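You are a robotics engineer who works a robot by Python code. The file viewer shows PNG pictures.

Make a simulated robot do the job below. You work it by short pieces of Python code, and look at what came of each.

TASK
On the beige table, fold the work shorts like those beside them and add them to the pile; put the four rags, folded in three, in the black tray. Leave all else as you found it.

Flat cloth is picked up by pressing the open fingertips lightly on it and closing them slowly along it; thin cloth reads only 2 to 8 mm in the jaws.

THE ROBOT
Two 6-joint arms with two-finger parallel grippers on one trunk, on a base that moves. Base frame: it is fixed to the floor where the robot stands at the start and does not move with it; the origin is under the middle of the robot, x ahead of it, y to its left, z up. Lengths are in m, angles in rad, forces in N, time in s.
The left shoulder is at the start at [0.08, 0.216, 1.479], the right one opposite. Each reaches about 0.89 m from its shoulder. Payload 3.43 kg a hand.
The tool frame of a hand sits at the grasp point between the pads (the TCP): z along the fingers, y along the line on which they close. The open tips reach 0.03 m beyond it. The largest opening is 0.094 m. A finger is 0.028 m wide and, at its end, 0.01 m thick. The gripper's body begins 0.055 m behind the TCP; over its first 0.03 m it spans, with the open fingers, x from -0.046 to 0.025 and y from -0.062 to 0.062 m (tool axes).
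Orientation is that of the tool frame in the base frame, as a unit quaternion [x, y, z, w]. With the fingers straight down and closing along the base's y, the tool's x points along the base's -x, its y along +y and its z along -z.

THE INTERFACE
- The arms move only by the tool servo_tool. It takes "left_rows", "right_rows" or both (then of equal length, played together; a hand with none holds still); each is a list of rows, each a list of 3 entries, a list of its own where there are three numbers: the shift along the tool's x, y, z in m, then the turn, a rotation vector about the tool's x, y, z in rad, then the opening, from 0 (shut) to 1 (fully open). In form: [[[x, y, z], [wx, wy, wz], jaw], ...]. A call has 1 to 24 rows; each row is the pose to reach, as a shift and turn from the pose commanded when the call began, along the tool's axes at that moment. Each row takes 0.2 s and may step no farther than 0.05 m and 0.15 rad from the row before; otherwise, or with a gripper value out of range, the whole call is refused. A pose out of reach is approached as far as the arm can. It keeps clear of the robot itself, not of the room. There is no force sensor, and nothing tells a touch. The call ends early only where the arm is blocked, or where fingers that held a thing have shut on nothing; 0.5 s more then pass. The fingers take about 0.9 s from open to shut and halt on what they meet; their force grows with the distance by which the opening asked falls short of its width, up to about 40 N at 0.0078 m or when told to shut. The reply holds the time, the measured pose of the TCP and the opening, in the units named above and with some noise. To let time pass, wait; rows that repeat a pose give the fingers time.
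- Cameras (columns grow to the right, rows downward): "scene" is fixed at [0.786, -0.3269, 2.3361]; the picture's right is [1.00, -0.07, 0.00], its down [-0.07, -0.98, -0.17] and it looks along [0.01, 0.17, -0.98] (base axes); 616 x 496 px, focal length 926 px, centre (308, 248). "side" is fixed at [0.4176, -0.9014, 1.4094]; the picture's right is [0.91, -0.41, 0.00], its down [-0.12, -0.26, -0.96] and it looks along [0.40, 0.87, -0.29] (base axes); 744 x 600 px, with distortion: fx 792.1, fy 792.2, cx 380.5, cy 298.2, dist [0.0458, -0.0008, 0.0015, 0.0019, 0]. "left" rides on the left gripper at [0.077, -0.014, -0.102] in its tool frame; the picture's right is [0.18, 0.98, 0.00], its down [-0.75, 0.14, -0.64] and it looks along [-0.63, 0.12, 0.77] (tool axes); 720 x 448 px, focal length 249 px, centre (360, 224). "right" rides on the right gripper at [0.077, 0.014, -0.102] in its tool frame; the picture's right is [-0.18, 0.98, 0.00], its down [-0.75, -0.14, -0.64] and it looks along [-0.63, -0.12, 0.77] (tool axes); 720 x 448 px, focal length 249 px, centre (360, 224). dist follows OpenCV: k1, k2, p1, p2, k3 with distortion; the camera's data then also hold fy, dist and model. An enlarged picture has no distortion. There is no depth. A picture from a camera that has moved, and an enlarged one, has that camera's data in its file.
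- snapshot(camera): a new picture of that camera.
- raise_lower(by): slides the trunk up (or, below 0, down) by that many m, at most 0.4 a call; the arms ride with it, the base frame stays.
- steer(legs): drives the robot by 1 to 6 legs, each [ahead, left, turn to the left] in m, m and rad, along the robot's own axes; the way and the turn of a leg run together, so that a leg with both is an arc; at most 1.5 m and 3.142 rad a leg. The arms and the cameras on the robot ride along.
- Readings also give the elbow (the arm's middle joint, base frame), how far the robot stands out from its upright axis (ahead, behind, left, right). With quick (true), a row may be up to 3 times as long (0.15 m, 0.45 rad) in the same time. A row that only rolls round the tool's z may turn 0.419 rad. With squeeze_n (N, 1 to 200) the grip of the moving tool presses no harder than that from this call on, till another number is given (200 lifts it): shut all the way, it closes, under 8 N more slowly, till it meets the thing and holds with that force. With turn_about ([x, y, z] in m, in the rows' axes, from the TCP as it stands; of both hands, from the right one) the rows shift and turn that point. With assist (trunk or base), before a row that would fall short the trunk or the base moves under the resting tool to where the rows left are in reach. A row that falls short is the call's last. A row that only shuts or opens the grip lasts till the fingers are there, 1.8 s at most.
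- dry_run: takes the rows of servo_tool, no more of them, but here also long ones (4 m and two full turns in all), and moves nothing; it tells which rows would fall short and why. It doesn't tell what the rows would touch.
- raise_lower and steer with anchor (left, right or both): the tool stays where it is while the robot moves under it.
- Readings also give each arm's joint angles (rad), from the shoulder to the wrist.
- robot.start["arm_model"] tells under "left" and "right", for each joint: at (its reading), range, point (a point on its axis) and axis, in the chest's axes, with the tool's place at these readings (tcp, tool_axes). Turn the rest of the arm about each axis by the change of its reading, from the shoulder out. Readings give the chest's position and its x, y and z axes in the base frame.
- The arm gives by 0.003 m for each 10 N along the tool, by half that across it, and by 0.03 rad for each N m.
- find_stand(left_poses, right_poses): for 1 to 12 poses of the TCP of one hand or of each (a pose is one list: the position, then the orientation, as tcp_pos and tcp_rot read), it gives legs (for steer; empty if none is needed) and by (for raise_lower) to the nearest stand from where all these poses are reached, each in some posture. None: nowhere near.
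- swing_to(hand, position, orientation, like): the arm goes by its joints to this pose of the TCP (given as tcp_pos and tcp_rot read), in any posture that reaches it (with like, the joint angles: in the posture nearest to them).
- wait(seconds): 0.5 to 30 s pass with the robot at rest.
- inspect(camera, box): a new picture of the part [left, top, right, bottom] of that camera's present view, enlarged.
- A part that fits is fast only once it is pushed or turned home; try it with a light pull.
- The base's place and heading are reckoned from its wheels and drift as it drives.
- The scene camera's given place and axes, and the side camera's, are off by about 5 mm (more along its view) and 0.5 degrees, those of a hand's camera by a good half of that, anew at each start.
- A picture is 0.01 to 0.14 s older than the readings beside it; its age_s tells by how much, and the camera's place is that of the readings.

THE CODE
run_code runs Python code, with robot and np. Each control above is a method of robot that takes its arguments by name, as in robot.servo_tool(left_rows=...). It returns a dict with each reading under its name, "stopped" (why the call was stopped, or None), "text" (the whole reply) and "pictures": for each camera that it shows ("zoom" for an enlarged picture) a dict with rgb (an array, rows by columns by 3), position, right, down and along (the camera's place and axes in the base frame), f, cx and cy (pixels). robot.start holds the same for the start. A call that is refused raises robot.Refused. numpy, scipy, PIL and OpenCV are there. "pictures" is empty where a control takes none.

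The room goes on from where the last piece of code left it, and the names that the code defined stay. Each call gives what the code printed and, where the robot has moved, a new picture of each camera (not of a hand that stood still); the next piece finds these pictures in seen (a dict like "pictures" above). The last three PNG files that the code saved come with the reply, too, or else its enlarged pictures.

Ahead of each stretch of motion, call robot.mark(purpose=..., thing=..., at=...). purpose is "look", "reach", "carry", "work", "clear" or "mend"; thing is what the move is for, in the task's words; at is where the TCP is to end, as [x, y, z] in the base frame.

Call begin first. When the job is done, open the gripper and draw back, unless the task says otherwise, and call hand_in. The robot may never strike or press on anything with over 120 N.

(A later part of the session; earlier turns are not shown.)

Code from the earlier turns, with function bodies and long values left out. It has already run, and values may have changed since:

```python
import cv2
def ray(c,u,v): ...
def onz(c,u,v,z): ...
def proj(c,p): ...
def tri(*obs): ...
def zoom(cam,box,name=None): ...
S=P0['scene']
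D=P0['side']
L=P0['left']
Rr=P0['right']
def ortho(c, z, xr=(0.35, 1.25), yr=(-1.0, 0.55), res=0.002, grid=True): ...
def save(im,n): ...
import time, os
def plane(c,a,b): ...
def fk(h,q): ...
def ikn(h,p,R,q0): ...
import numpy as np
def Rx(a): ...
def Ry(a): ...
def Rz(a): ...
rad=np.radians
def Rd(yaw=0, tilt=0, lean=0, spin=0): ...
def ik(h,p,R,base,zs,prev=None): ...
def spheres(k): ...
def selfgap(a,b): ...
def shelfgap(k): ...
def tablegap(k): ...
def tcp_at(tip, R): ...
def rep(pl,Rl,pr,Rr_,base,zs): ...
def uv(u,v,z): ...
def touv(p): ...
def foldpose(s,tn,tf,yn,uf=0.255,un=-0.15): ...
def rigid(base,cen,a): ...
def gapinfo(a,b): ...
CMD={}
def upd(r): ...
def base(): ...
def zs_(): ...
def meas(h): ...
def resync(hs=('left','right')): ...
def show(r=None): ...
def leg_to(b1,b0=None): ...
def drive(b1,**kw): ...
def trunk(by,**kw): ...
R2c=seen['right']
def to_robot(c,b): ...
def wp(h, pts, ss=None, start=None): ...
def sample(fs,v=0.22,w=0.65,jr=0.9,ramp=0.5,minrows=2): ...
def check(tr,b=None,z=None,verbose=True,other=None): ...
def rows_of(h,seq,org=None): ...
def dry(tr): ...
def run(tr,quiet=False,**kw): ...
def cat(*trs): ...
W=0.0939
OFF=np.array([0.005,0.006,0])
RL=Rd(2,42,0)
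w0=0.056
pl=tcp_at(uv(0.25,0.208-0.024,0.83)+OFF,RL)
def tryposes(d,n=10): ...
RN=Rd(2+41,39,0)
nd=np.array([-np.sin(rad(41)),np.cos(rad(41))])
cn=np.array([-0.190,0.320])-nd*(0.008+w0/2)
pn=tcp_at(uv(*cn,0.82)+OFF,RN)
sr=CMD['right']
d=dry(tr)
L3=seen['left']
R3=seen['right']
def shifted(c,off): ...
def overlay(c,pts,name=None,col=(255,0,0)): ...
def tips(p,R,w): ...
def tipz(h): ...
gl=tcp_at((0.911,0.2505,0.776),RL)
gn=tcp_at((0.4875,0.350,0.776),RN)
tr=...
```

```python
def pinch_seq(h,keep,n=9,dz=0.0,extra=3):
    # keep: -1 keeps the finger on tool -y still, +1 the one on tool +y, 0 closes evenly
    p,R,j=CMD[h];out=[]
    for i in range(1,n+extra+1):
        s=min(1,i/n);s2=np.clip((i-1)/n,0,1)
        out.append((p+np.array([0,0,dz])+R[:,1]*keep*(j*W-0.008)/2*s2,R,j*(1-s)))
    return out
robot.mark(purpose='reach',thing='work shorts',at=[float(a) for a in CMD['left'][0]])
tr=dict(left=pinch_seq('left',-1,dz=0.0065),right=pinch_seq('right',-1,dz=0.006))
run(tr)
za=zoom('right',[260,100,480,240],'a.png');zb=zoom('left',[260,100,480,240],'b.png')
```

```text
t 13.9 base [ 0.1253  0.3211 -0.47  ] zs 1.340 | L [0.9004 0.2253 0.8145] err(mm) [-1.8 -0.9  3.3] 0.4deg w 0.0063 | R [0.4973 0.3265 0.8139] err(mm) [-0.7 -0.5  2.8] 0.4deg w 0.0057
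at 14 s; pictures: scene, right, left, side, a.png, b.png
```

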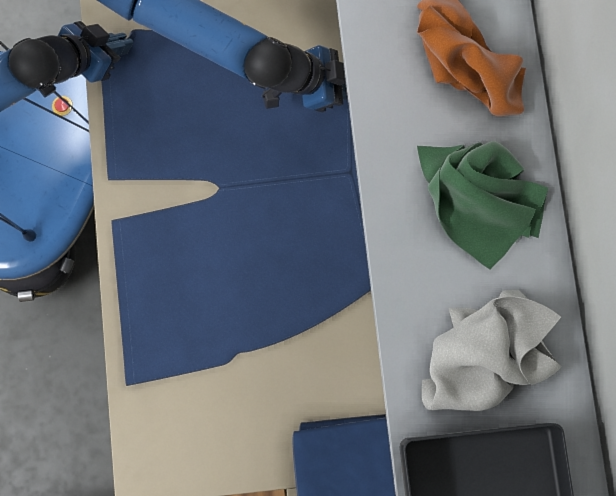

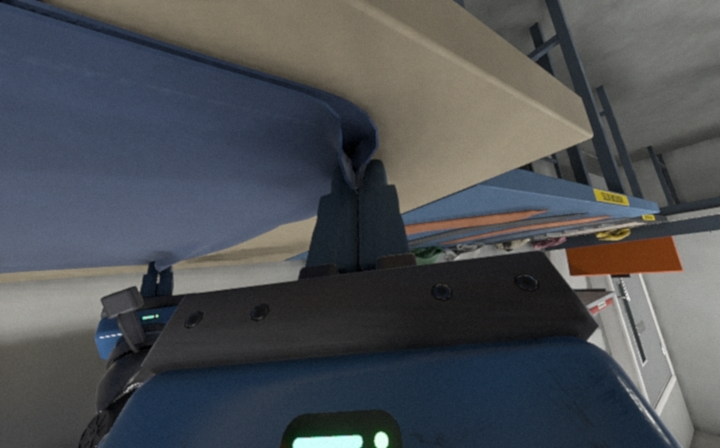

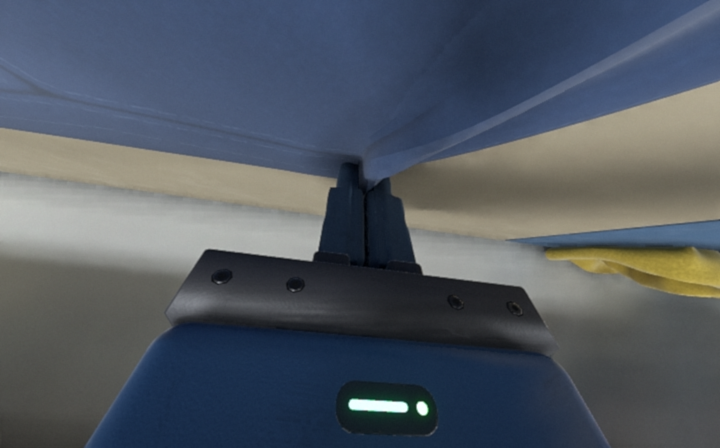

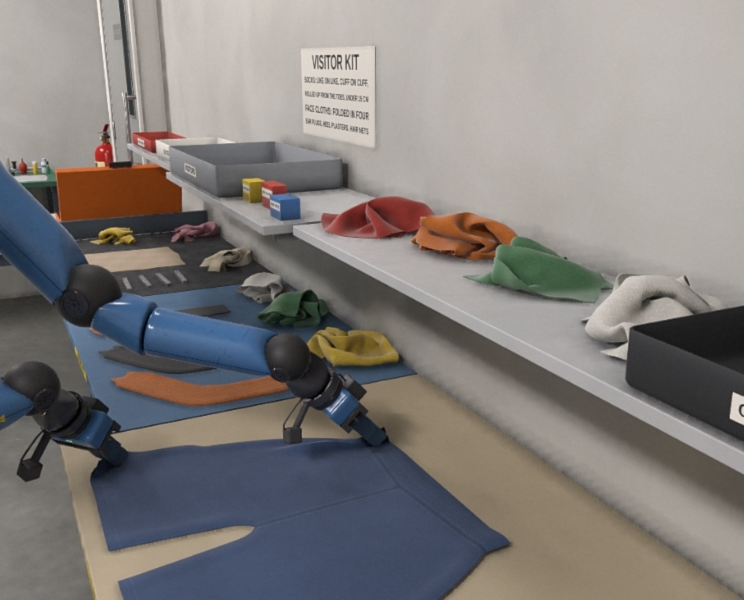

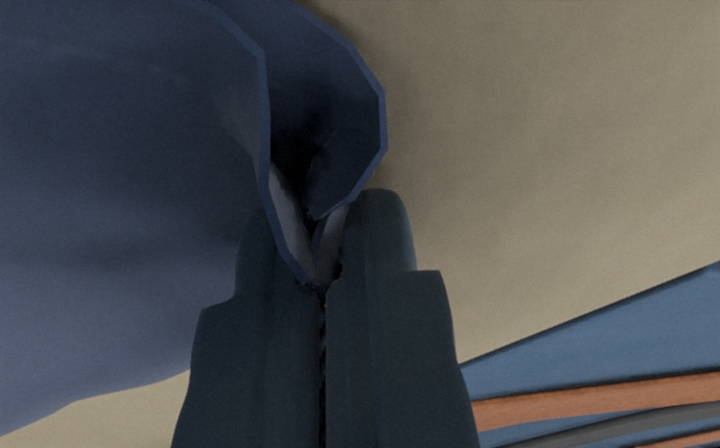

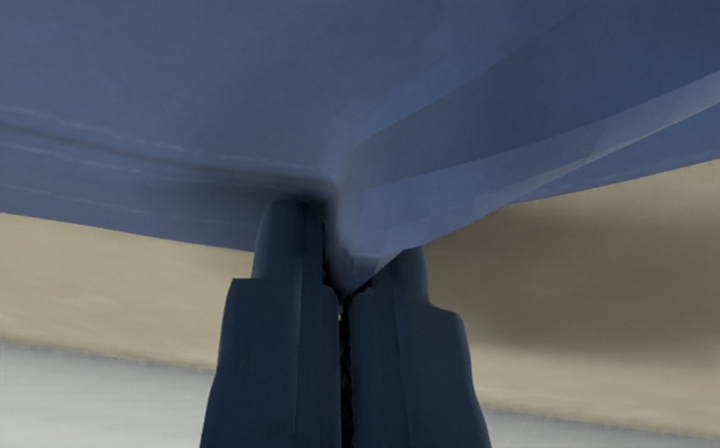

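```python
S4=seen['scene']
c0=onz(S4,219,188,0.779);c1=onz(S4,351,173,0.779);print(c0,c1,onz(S4,126,385,0.779),onz(S4,113,220,0.779),onz(S4,108,180,0.779))
C0=(c0+OFF)[:2];ang=np.arctan2(*(c1-c0)[1::-1]);U=np.array([np.cos(ang),np.sin(ang)]);V=np.array([-U[1],U[0]]);print(np.degrees(ang))
def tip_of(p,R):
    cx=-0.014*np.clip(R[2,0]/0.15,-1,1);t=p+R@np.array([cx,0,0.03]);t[2]=p[2]+0.03*R[2,2]-0.014*abs(R[2,0]);return t
tf0=touv(tip_of(*meas('left')));tn0=touv(tip_of(*meas('right')));print(tf0,tn0)
def arcf(h,s0,s1,t0,hh,Rf,z0=0.782):
    def f(x):
        s=s0+(s1-s0)*x;R=Rf(x)
        return tcp_at(uv(t0[0],t0[1]*np.cos(np.pi*s),z0+hh*np.sin(np.pi*s)),R),R,0.0
    return f
tr1=sample(dict(left=arcf('left',0,0.27,tf0,0.125,lambda x:Rd(2-8*x,42)),right=arcf('right',0,0.27,tn0,0.175,lambda x:Rd(43-18*x,39+3*x,12*x))),v=0.14)
check(tr1);dry(tr1)
b0=base();cen=uv(0.80,0,0)[:2];a=rad(18.3);b1=rigid(b0,cen,a);print('b1',b1)
def ride(x,cen,a):
    p=np.r_[cen+Rz(a)[:2,:2]@(x[0][:2]-cen),x[0][2]];return [p,Rz(a)@x[1],x[2]]
for h in tr1:
    x=ride(tr1[h][-1],cen,a);print(h,touv(tip_of(*tr1[h][-1][:2])),touv(tip_of(x[0],x[1])),tip_of(x[0],x[1]))
```

```text
[0.6601 0.0634 0.779 ] [0.8898 0.0735 0.779 ] [ 0.4869 -0.2618  0.779 ] [0.4754 0.0203 0.779 ] [0.4693 0.0916 0.779 ]
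2.513418419936335
[0.2517 0.1454] [-0.1501  0.2695]
9 rows {'self': (0.025, 4), 'Lreach': (0.034, 0), 'Llim': (0.822, 0), 'Lshelf': (0.062, 8), 'Ltable': (0.039, 0), 'Lsing': (0.822, 0), 'Rreach': (0.191, 0), 'Rlim': (0.398, 8), 'Rshelf': (0.369, 8), 'Rtable': (0.061, 0), 'Rsing': (1.049, 0), 'L-dq': (-0.069, 2), 'R-dq': (-0.075, 2)}
DRY: every row is in reach
b1 [ 0.125  -0.1103 -0.1506]
left [0.2517 0.0961] [ 0.2492 -0.0809] [ 0.9177 -0.0004  0.8758]
right [-0.1501  0.1782] [-0.158  -0.1291] [ 0.5129 -0.0665  0.9133]
at 14 s; pictures: scene, side
```

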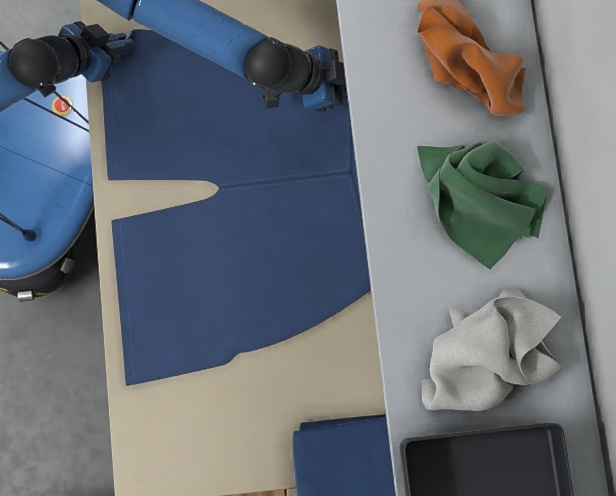

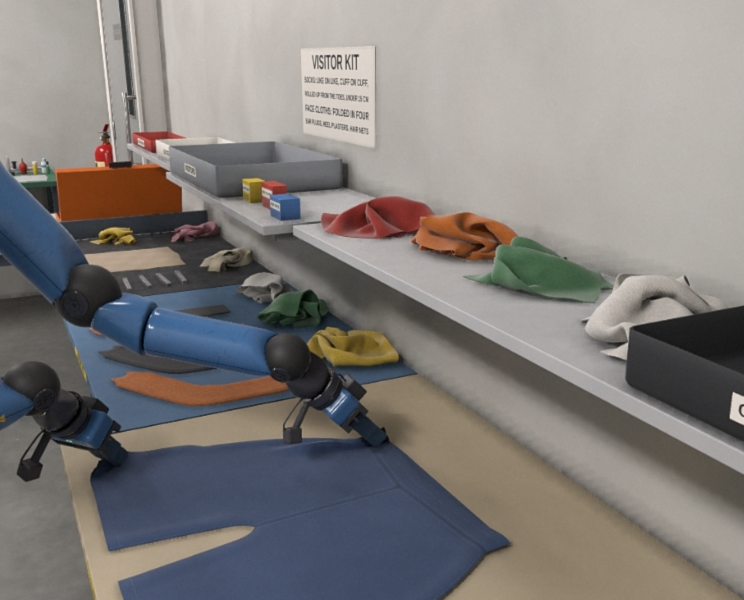

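```python
n1,k1=plane(Rr,(260,0),(297,110));n2,k2=plane(shifted(R2c,-OFF),(178,34),(300,152))
print('pallet edge',[np.linalg.solve(np.array([n1,n2,[1,0,0]]),[k1,k2,x]) for x in (0.1,0.3,0.6)])
robot.mark(purpose='work',thing='work shorts',at=[float(a) for a in tcp_at(uv(tf0[0],-tf0[1],0.79),RL)])
run(tr1)
```

```text
pallet edge [array([ 0.1   , -0.4979,  0.1181]), array([ 0.3   , -0.507 ,  0.0798]), array([ 0.6   , -0.5206,  0.0222])]
t 16.2 base [ 0.1253  0.321  -0.47  ] zs 1.340 | L [0.9019 0.1771 0.9067] err(mm) [-0.9 -0.4 -0.7] 0.1deg w 0.0063 | R [0.5005 0.2294 0.944 ] err(mm) [-0.9 -1.4 -0.2] 0.2deg w 0.0054
at 16 s; pictures: scene, right, left, side
```

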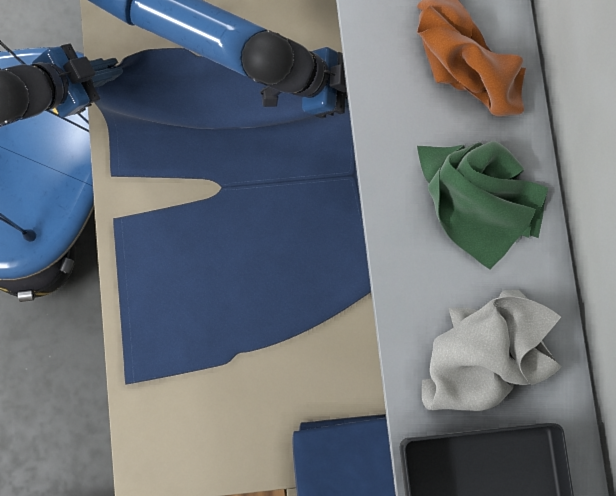

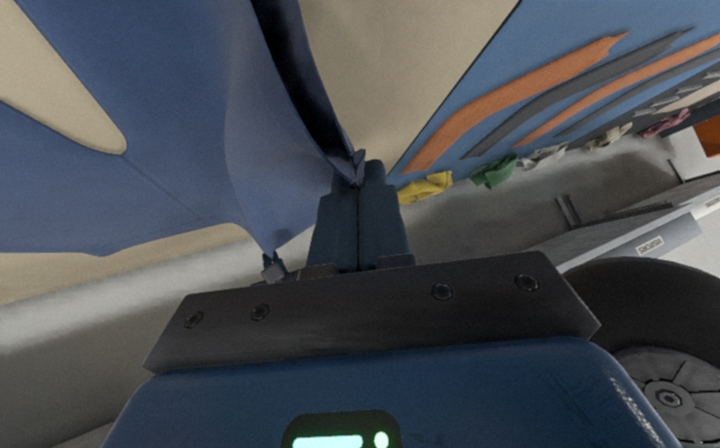

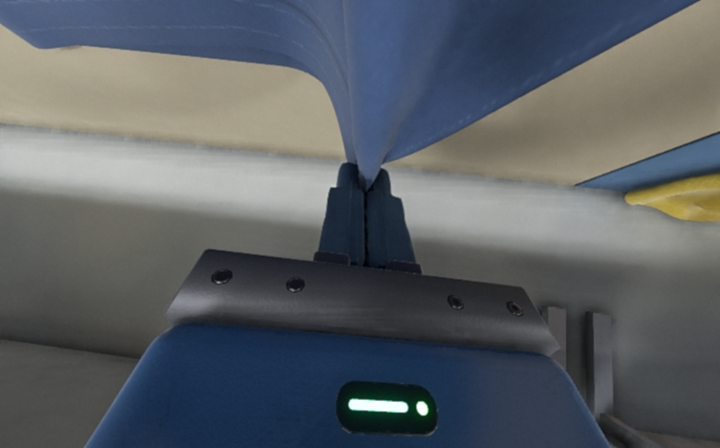

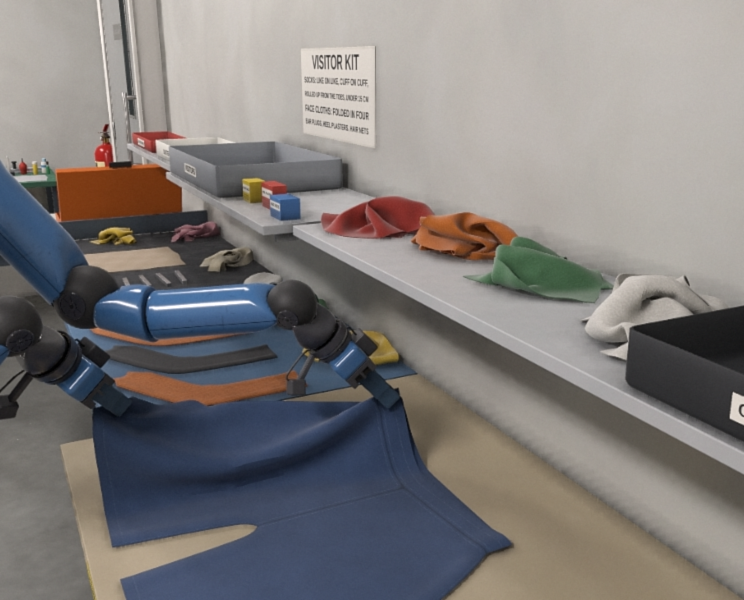

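```python
r=drive(b1)
for h in CMD: print(h,touv(tip_of(*meas(h))),tip_of(*meas(h)))
```

```text
t 19.5 base [ 0.1277 -0.1069 -0.164 ] zs 1.340 | L [ 0.9098 -0.0168  0.9063] err(mm) [0. 0. 0.] 0.0deg w 0.0063 | R [ 0.5112 -0.085   0.9435] err(mm) [0. 0. 0.] 0.0deg w 0.0054
left [ 0.2502 -0.0954] [ 0.9193 -0.0149  0.8746]
right [-0.1573 -0.1363] [ 0.514  -0.0736  0.9125]
at 20 s; pictures: scene, right, left, side
```

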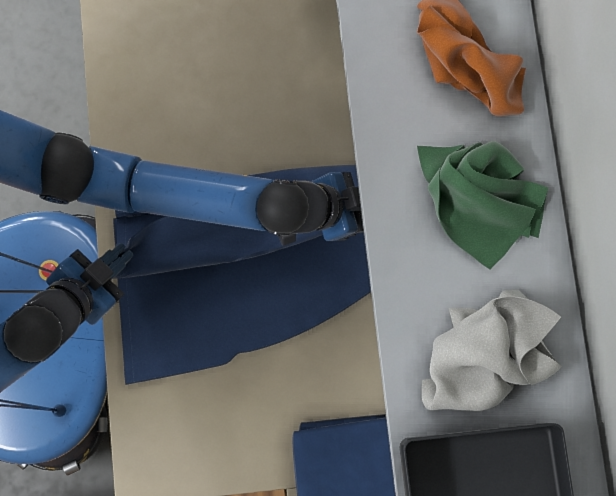

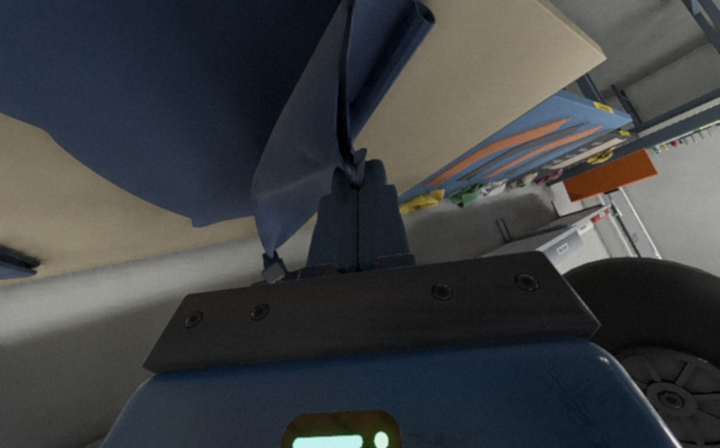

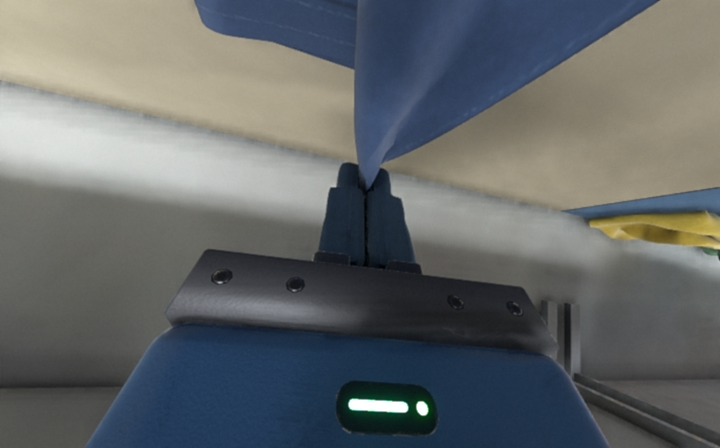

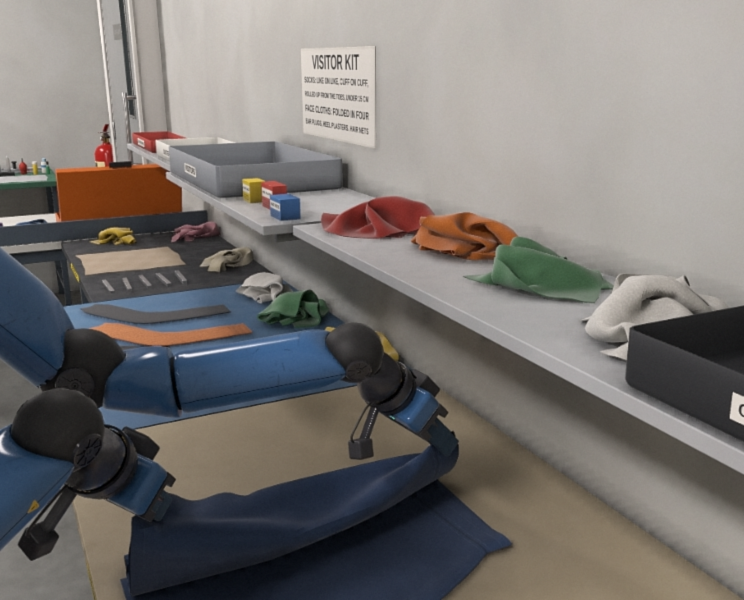

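```python
R5=seen['right'];L5=seen['left'];S5=seen['scene'];D5=seen['side']
print('notch',onz(R5,46,129,0.779),onz(S5,236,354,0.779))
print('table corner',onz(R5,605,58,0.776),onz(L,716,26,0.776),onz(D,61,445,0.776),onz(R3,533,93,0.776))
print('band corner',onz(R5,192,226,0.783),onz(L5,213,32,0.783),onz(D5,511,544,0.783))
# fingertips seen by the side camera against the told place
za=zoom('side',[380,400,520,520],'a.png');zb=zoom('scene',[60,150,400,420],'b.png')
for h in CMD:
    p,R=meas(h);print(h,proj(D5,p+R@np.array([0,0,-0.205])),proj(S5,p+R@np.array([0,0,-0.205])))
```

```text
notch [ 0.6843 -0.2288  0.779 ] [ 0.6726 -0.2238  0.779 ]
table corner [0.4305 0.4479 0.776 ] [0.4304 0.4465 0.776 ] [0.4301 0.4468 0.776 ] [0.4259 0.4573 0.776 ]
band corner [ 0.9778 -0.1281  0.783 ] [ 0.976  -0.1202  0.783 ] [ 0.9625 -0.1253  0.783 ]
left [357.0524 352.1442] [285.7041 208.5438]
right [ 67.5674 431.0031] [ 37.1513 335.65  ]
at 20 s; pictures: a.png, b.png
```

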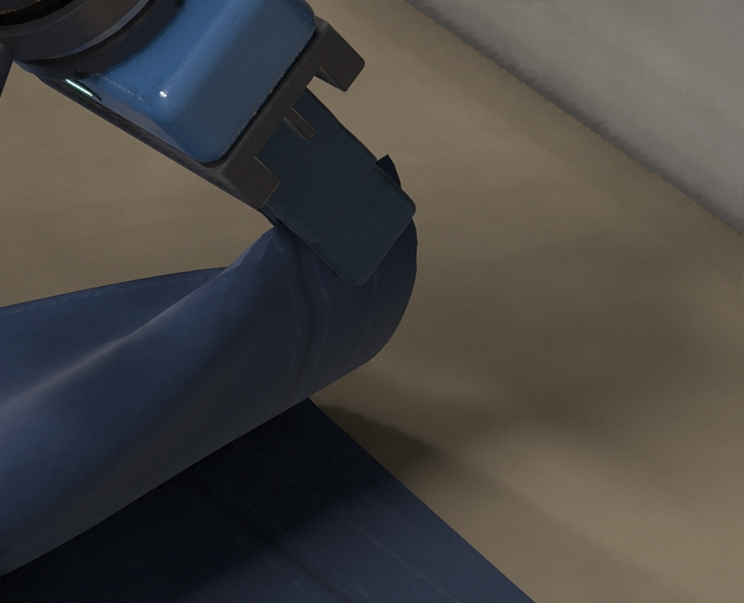

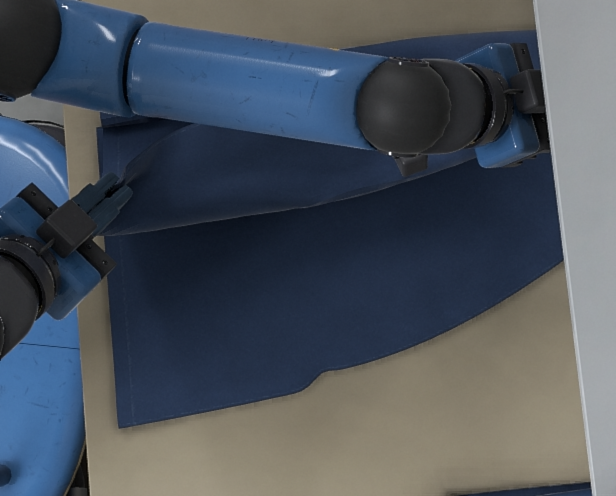

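```python
OFF=np.array([0.007,-0.002,0]);C0=(c0+OFF)[:2]
RLe=Rd(-3,42,8);RNe=Rd(-12,38,18)
ef=tcp_at(uv(0.250,-0.150,0.800),RLe);en=tcp_at(uv(-0.150,-0.268,0.798),RNe)
dz=-0.055
stt={h:[CMD[h][0]+[0,0,dz],CMD[h][1],0] for h in CMD}
tr=sample(dict(left=wp('left',[(ef,RLe,0)],start=stt['left']),right=wp('right',[((stt['right'][0]+en)/2+[0,-0.01,0.015],Rd(15,40,15),0),(en,RNe,0)],start=stt['right'])),v=0.12)
o=check(tr,z=zs_()+dz)
if o['Lreach'][0]>0.005:
    trunk(dz)
    tr=sample(dict(left=wp('left',[(ef,RLe,0)]),right=wp('right',[((stt['right'][0]+en)/2+[0,-0.01,0.015],Rd(15,40,15),0),(en,RNe,0)])),v=0.12)
    if 'every row' in dry(tr)['text']: run(tr)
```

```text
10 rows {'self': (0.055, 0), 'Lreach': (0.042, 9), 'Llim': (0.888, 9), 'Lshelf': (0.094, 0), 'Ltable': (0.05, 9), 'Lsing': (0.913, 9), 'Rreach': (0.302, 9), 'Rlim': (0.303, 4), 'Rshelf': (0.37, 0), 'Rtable': (0.076, 9), 'Rsing': (1.144, 9), 'L-dq': (-0.025, 7), 'R-dq': (-0.124, 7)}
t 21.1 base [ 0.1276 -0.1069 -0.164 ] zs 1.285 | L [ 0.9092 -0.0157  0.8517] err(mm) [0. 0. 0.] 0.0deg w 0.0063 | R [ 0.5115 -0.084   0.8892] err(mm) [0. 0. 0.] 0.0deg w 0.0054
DRY: every row is in reach
t 24.4 base [ 0.1276 -0.1069 -0.164 ] zs 1.285 | L [ 0.9141 -0.0809  0.831 ] err(mm) [ 0.5  0.4 -0.4] 0.3deg w 0.0063 | R [ 0.5197 -0.2199  0.8284] err(mm) [ 0.   1.2 -0.3] 0.2deg w 0.0054
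at 24 s; pictures: scene, right, left, side
```

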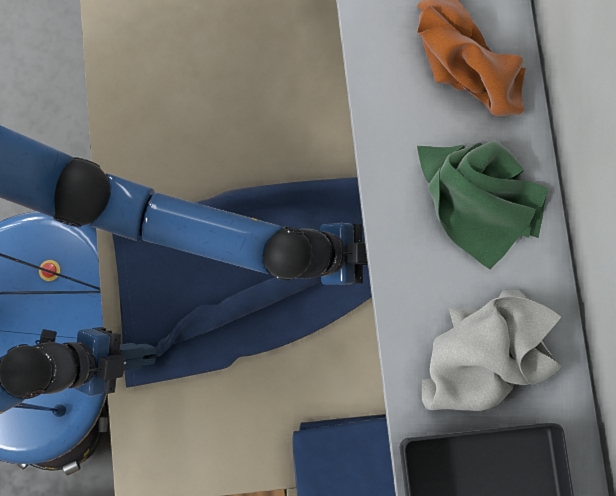

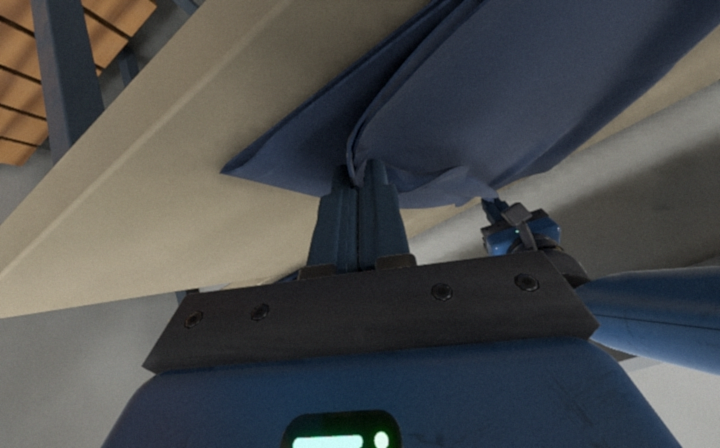

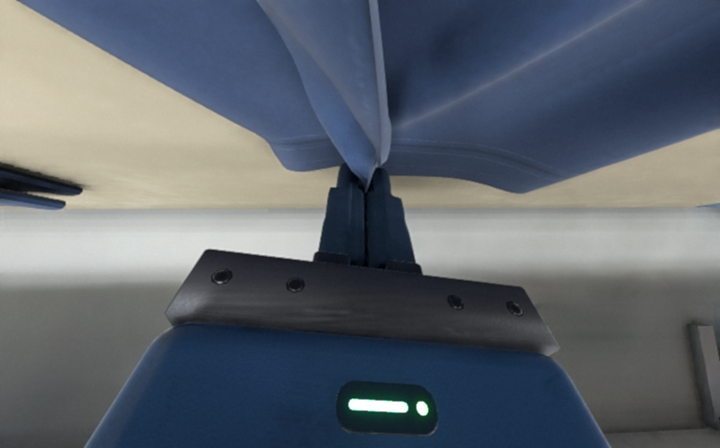

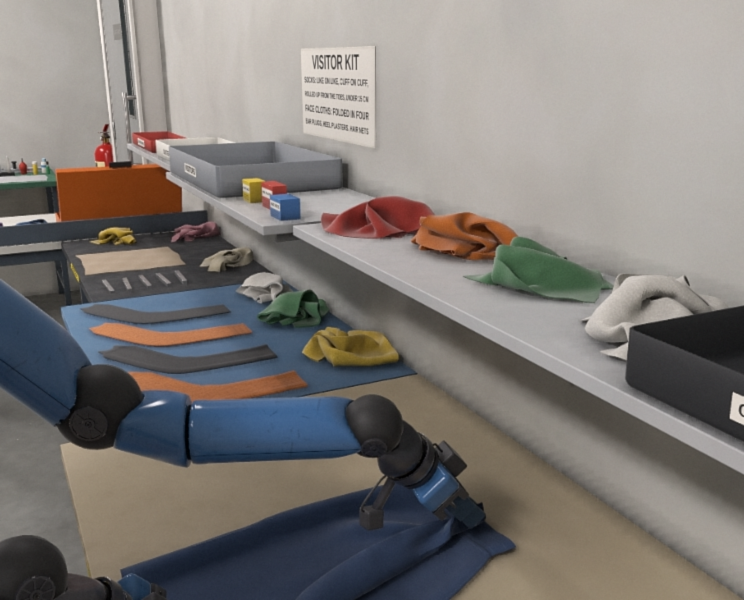

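```python
pl_,pr_=CMD['left'][0],CMD['right'][0]
el=pl_+[-0.10,-0.02,0.12];er=pr_+[-0.02,-0.07,0.12]
robot.mark(purpose='clear',thing='work shorts',at=[float(a) for a in el])
tr=sample(dict(left=wp('left',[(pl_+[0,-0.022,0.002],None,0.5),(pl_+[-0.005,-0.045,0.03],None,0.65),(el,Rd(0,35),0.65)],ss=[0.3,0.55,1]),
               right=wp('right',[(pr_+[0,-0.022,0.002],None,0.5),(pr_+[-0.005,-0.05,0.03],None,0.65),(er,Rd(0,25),0.65)],ss=[0.3,0.55,1])),v=0.15,jr=0.6)
check(tr)
if 'every row' in dry(tr)['text']: run(tr)
```

```text
13 rows {'self': (0.14, 0), 'Lreach': (0.036, 5), 'Llim': (0.455, 12), 'Lshelf': (0.084, 7), 'Ltable': (0.05, 2), 'Lsing': (0.908, 4), 'Rreach': (0.302, 0), 'Rlim': (0.022, 12), 'Rshelf': (0.379, 12), 'Rtable': (0.076, 0), 'Rsing': (1.133, 4), 'L-dq': (-0.162, 8), 'R-dq': (-0.188, 7)}
DRY: every row is in reach
t 27.6 base [ 0.1276 -0.1069 -0.164 ] zs 1.285 | L [ 0.8144 -0.1012  0.9516] err(mm) [0.8 0.1 0.2] 0.4deg w 0.0606 | R [ 0.4987 -0.2896  0.9489] err(mm) [-1.   1.5  0.2] 0.2deg w 0.0609
at 28 s; pictures: scene, right, left, side
```

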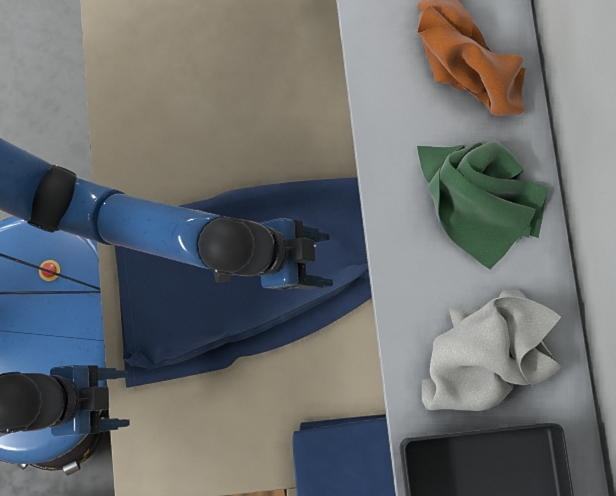

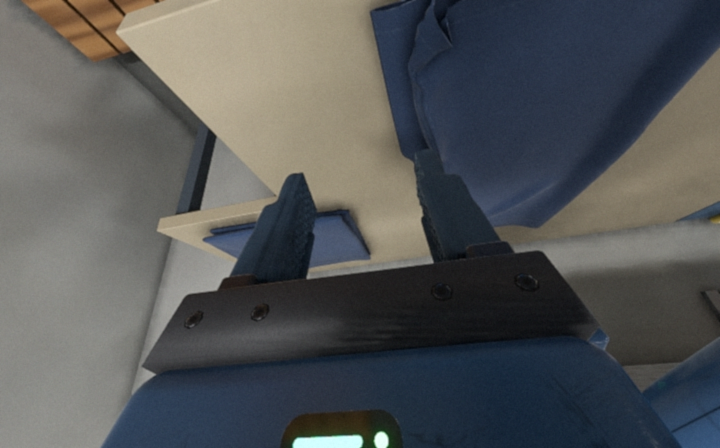

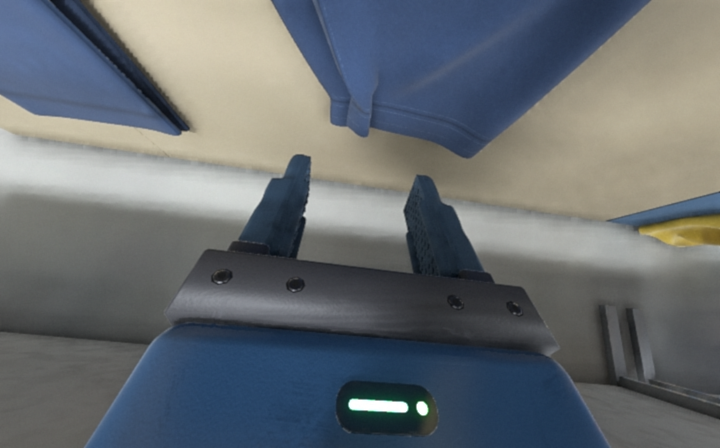

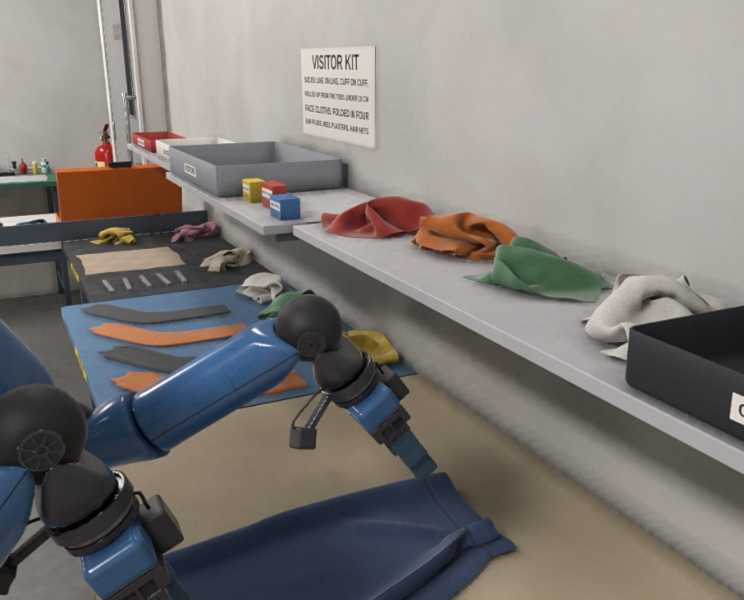

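```python
za=zoom('scene',[90,160,390,400],'a.png');zb=zoom('right',[340,0,560,170],'b.png');zc=zoom('side',[300,450,530,600],'c.png')
```

```text
at 28 s; pictures: a.png, b.png, c.png
```

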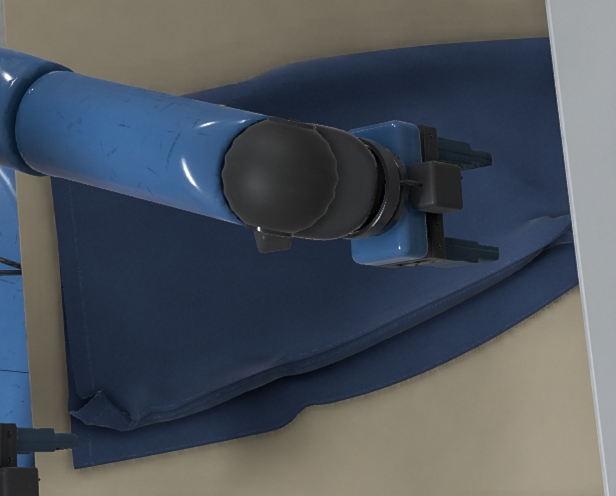

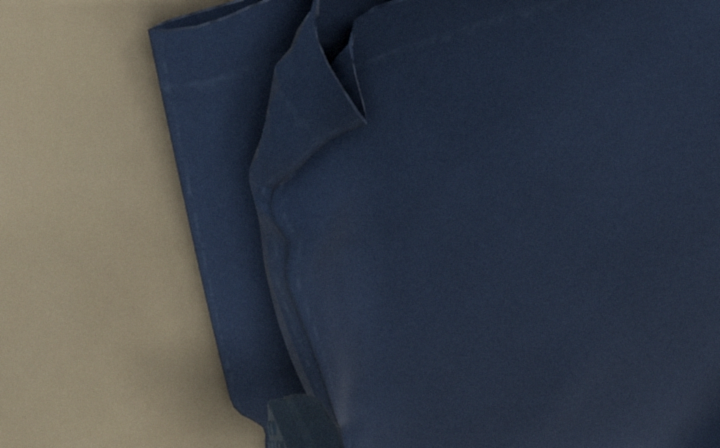

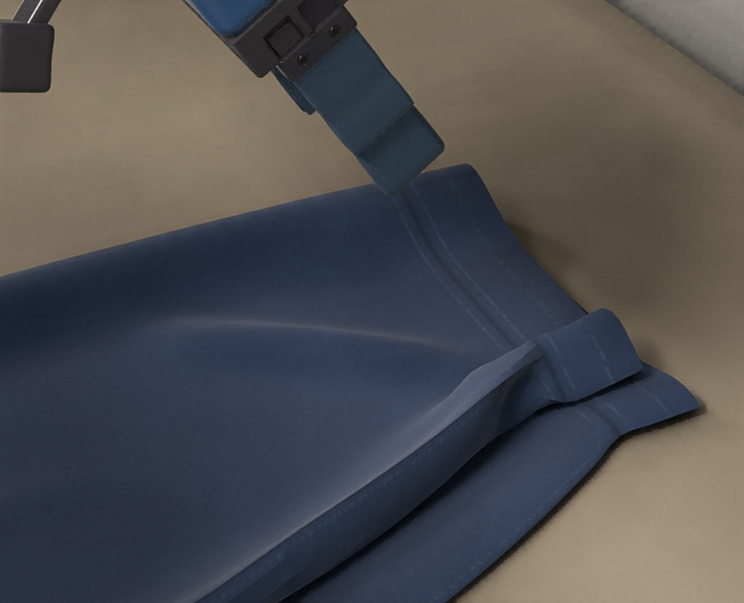

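```python
zd=zoom('left',[250,0,520,170],'a.png');ze=zoom('scene',[110,320,220,400],'b.png');zf=zoom('left',[0,0,220,150],'c.png')
```

```text
at 28 s; pictures: a.png, b.png, c.png
```

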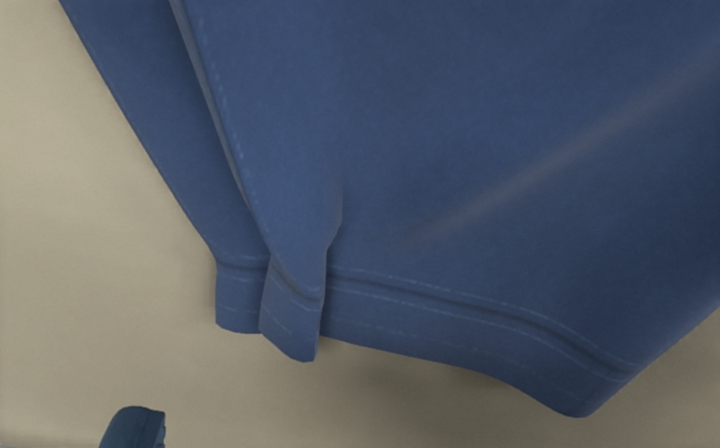

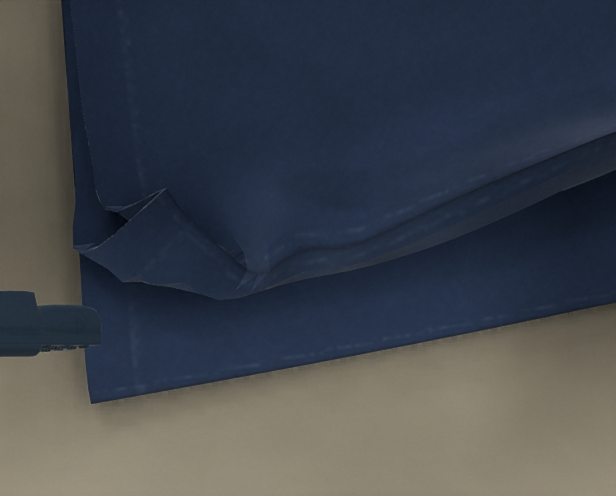

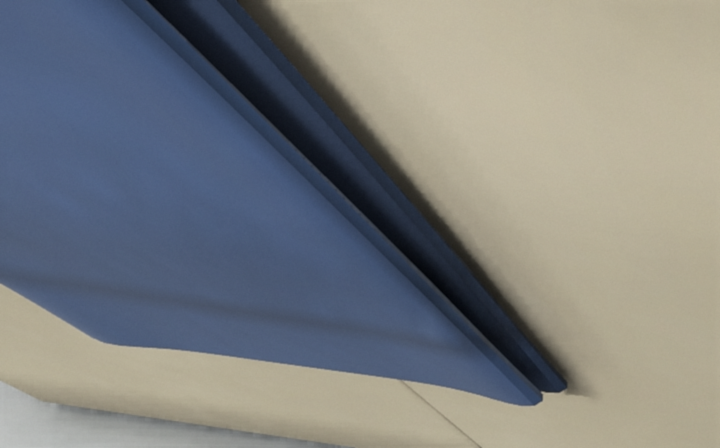

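```python
R6=seen['right'];L6=seen['left'];S6=seen['scene'];D6=seen['side']
So=lambda c:shifted(c,OFF)
print('lower hem corner',tri((zb,149,28),(So(ze),91,403)))
print('ear tip',tri((zb,366,124),(So(ze),166,189)))
print('ear base',tri((zb,262,192),(So(ze),245,280)))
print('band lip top far',tri((zd,315,360),(So(zc),612,311)),'band lip low far',tri((zd,260,331),(So(zc),642,370)))
print('band lower corner',tri((zd,217,322),(So(zc),698,408)),'notch',tri((zd,216,258),(So(zc),618,436)))
print('fold corner',tri((zd,580,417),(So(zc),470,165)))
print('ridge',tri((zd,340,215),(So(zc),470,372)))
g1=zoom('right',[380,0,490,75],'a.png');g2=zoom('right',[190,190,390,290],'b.png')
save(ortho(S6,0.79,xr=(0.4,1.0),yr=(-0.4,0.2),res=0.0008),'c.png')
```

```text
lower hem corner (array([ 0.493 , -0.2674,  0.7727]), [0.0005, 0.0005])
ear tip (array([ 0.5213, -0.206 ,  0.7955]), [0.0019, 0.0019])
ear base (array([ 0.5425, -0.235 ,  0.7865]), [0.0007, 0.0007])
band lip top far (array([ 0.9615, -0.0849,  0.8007]), [0.0002, 0.0002]) band lip low far (array([ 0.96  , -0.1129,  0.7903]), [0.0015, 0.0015])
band lower corner (array([ 0.974 , -0.134 ,  0.7803]), [0.0008, 0.0008]) notch (array([ 0.9336, -0.1362,  0.7792]), [0.0004, 0.0004])
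fold corner (array([0.9698, 0.0554, 0.7982]), [0.0008, 0.0008])
ridge (array([ 0.8884, -0.0902,  0.792 ]), [0.0017, 0.0017])
at 28 s; pictures: a.png, b.png, c.png
```

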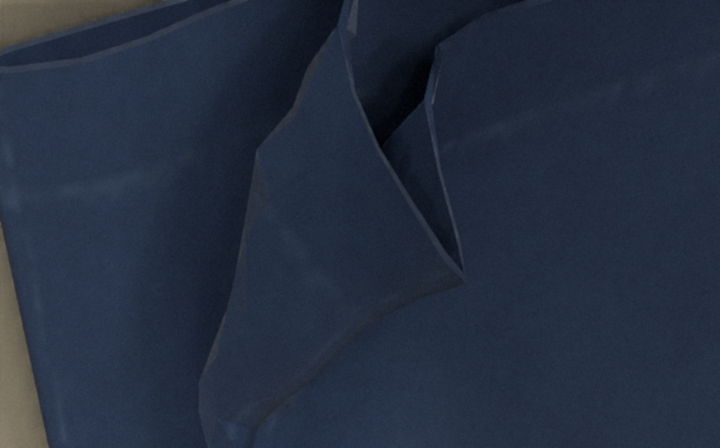

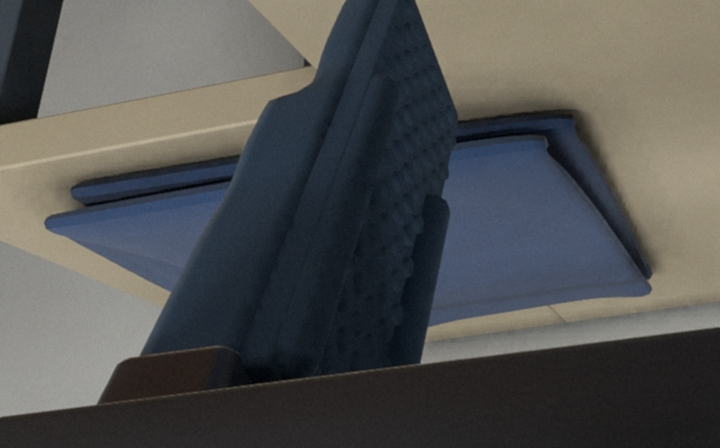

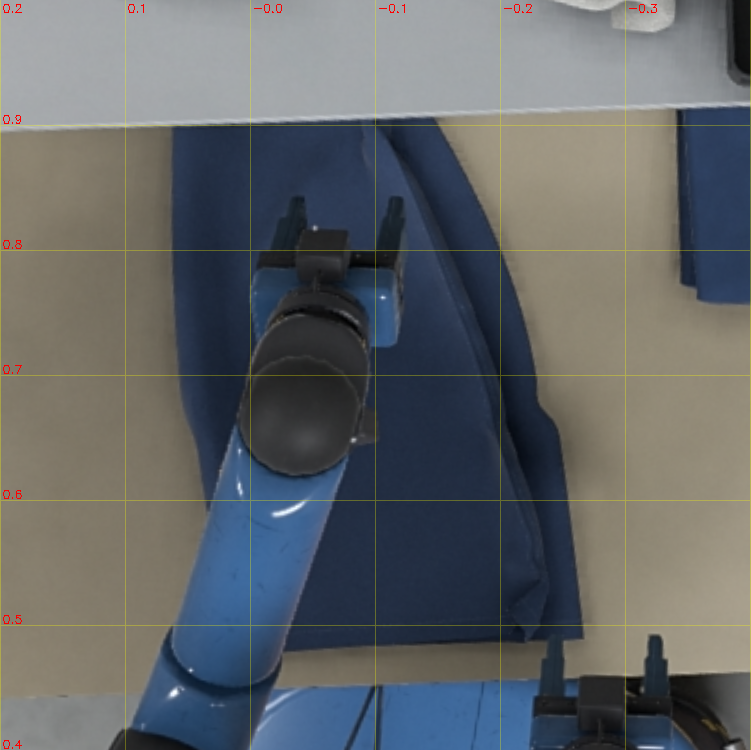

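```python
RLb=Rd(0,40,0);RNb=Rd(-20,15,0)
zb_=0.790
a0=tcp_at((0.945,-0.058,zb_),RLb);a1=tcp_at((0.948,-0.150,zb_-0.002),RLb)
n0=tcp_at((0.535,-0.178,zb_),RNb);n1=tcp_at((0.492,-0.278,zb_-0.002),RNb)
robot.mark(purpose='mend',thing='work shorts',at=[float(a) for a in a1])
tA=sample(dict(left=wp('left',[(a0+[-0.01,0.006,0.035],RLb,0),(a0,None,None)]),right=wp('right',[(n0+[0,0.004,0.04],RNb,0),(n0,None,None)])),v=0.18)
st_={h:tA[h][-1] for h in tA}
tB=sample(dict(left=wp('left',[(a1,None,None),(a1+[-0.01,-0.012,0.04],None,None)],ss=[0.72,1],start=st_['left']),right=wp('right',[(n1,None,None),(n1+[0,-0.012,0.045],None,None)],ss=[0.72,1],start=st_['right'])),v=0.08,ramp=0.3)
tr=cat(tA,tB);check(tr)
if 'every row' in dry(tr)['text']: run(tr)
za=zoom('scene',[90,160,390,400],'a.png');zc=zoom('side',[300,450,530,600],'c.png')
```

```text
21 rows {'self': (0.075, 7), 'Lreach': (-0.004, 16), 'Llim': (0.183, 17), 'Lshelf': (0.064, 4), 'Ltable': (0.045, 13), 'Lsing': (0.614, 16), 'Rreach': (0.235, 8), 'Rlim': (0.004, 2), 'Rshelf': (0.335, 5), 'Rtable': (0.092, 14), 'Rsing': (1.776, 16), 'L-dq': (-0.252, 18), 'R-dq': (-0.118, 4)}
DRY: left hand would fall short: row 16, 17, 18 (row 16: the arm is stretched; short by 0.003 m and 0.0 rad; another posture of the arm reaches the last pose; with assist the robot looks for a place from which the rows are in reach)
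at 28 s; pictures: scene, side, a.png, c.png
```

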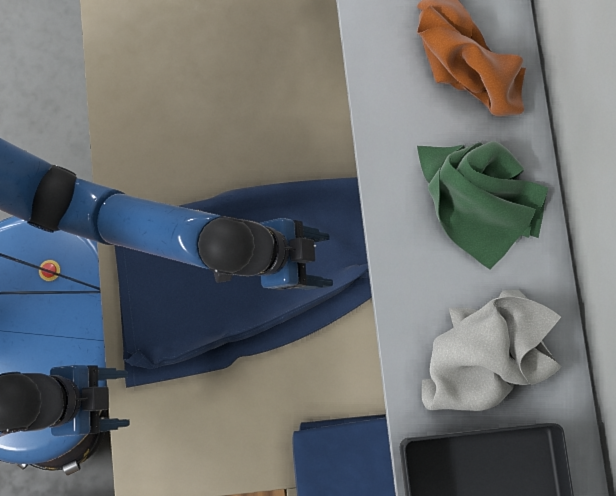

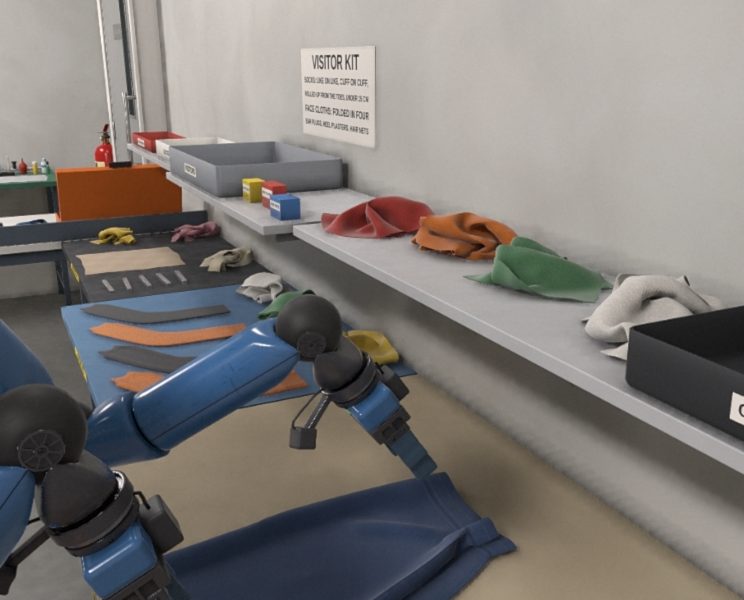

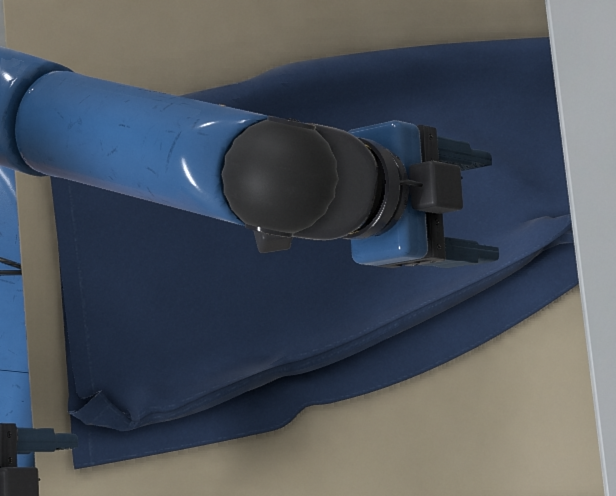

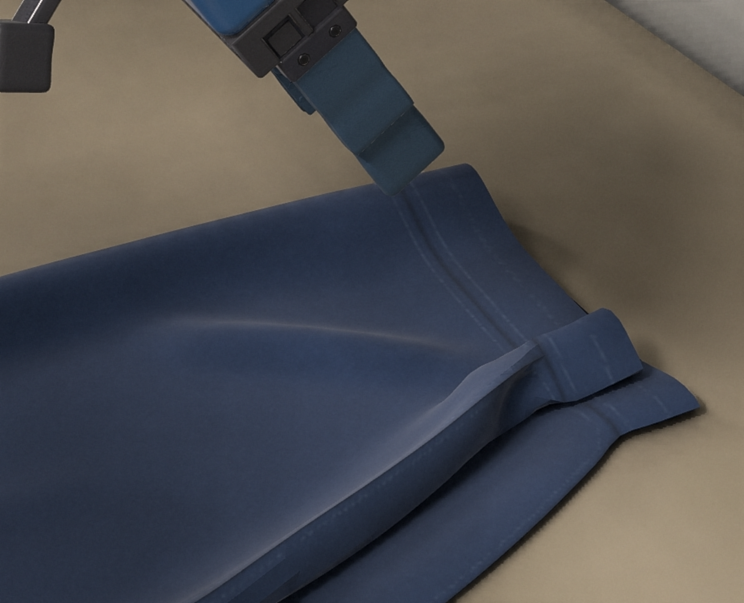

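```python
RLb=Rd(-14,41,0);RNb=Rd(-15,22,0)
a0=tcp_at((0.938,-0.058,zb_),RLb);a1=tcp_at((0.942,-0.145,zb_-0.002),RLb)
n0=tcp_at((0.533,-0.178,zb_),RNb);n1=tcp_at((0.492,-0.278,zb_-0.002),RNb)
tA=sample(dict(left=wp('left',[(a0+[-0.01,0.006,0.035],RLb,0),(a0,None,None)]),right=wp('right',[(n0+[0,0.004,0.04],RNb,0),(n0,None,None)])),v=0.18)
st_={h:tA[h][-1] for h in tA}
tB=sample(dict(left=wp('left',[(a1,None,None),(a1+[-0.015,-0.008,0.045],None,None)],ss=[0.72,1],start=st_['left']),right=wp('right',[(n1,None,None),(n1+[0,-0.012,0.045],None,None)],ss=[0.72,1],start=st_['right'])),v=0.08,ramp=0.3)
tr=cat(tA,tB);check(tr)
if 'every row' in dry(tr)['text']: run(tr)
za=zoom('scene',[90,160,390,400],'a.png');zc=zoom('side',[300,450,530,600],'c.png')
```

```text
21 rows {'self': (0.091, 7), 'Lreach': (0.011, 16), 'Llim': (0.475, 0), 'Lshelf': (0.07, 4), 'Ltable': (0.043, 16), 'Lsing': (0.69, 16), 'Rreach': (0.25, 8), 'Rlim': (0.023, 0), 'Rshelf': (0.35, 4), 'Rtable': (0.09, 8), 'Rsing': (1.63, 16), 'L-dq': (-0.145, 6), 'R-dq': (-0.108, 4)}
DRY: every row is in reach
t 32.9 base [ 0.1276 -0.1069 -0.164 ] zs 1.285 | L [ 0.9189 -0.1499  0.8645] err(mm) [ 0.7  0.9 -0.3] 0.2deg w 0.0000 | R [ 0.4931 -0.2896  0.8658] err(mm) [-0.6  0.9 -0.3] 0.1deg w 0.0000
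at 33 s; pictures: scene, right, left, side, a.png, c.png
```

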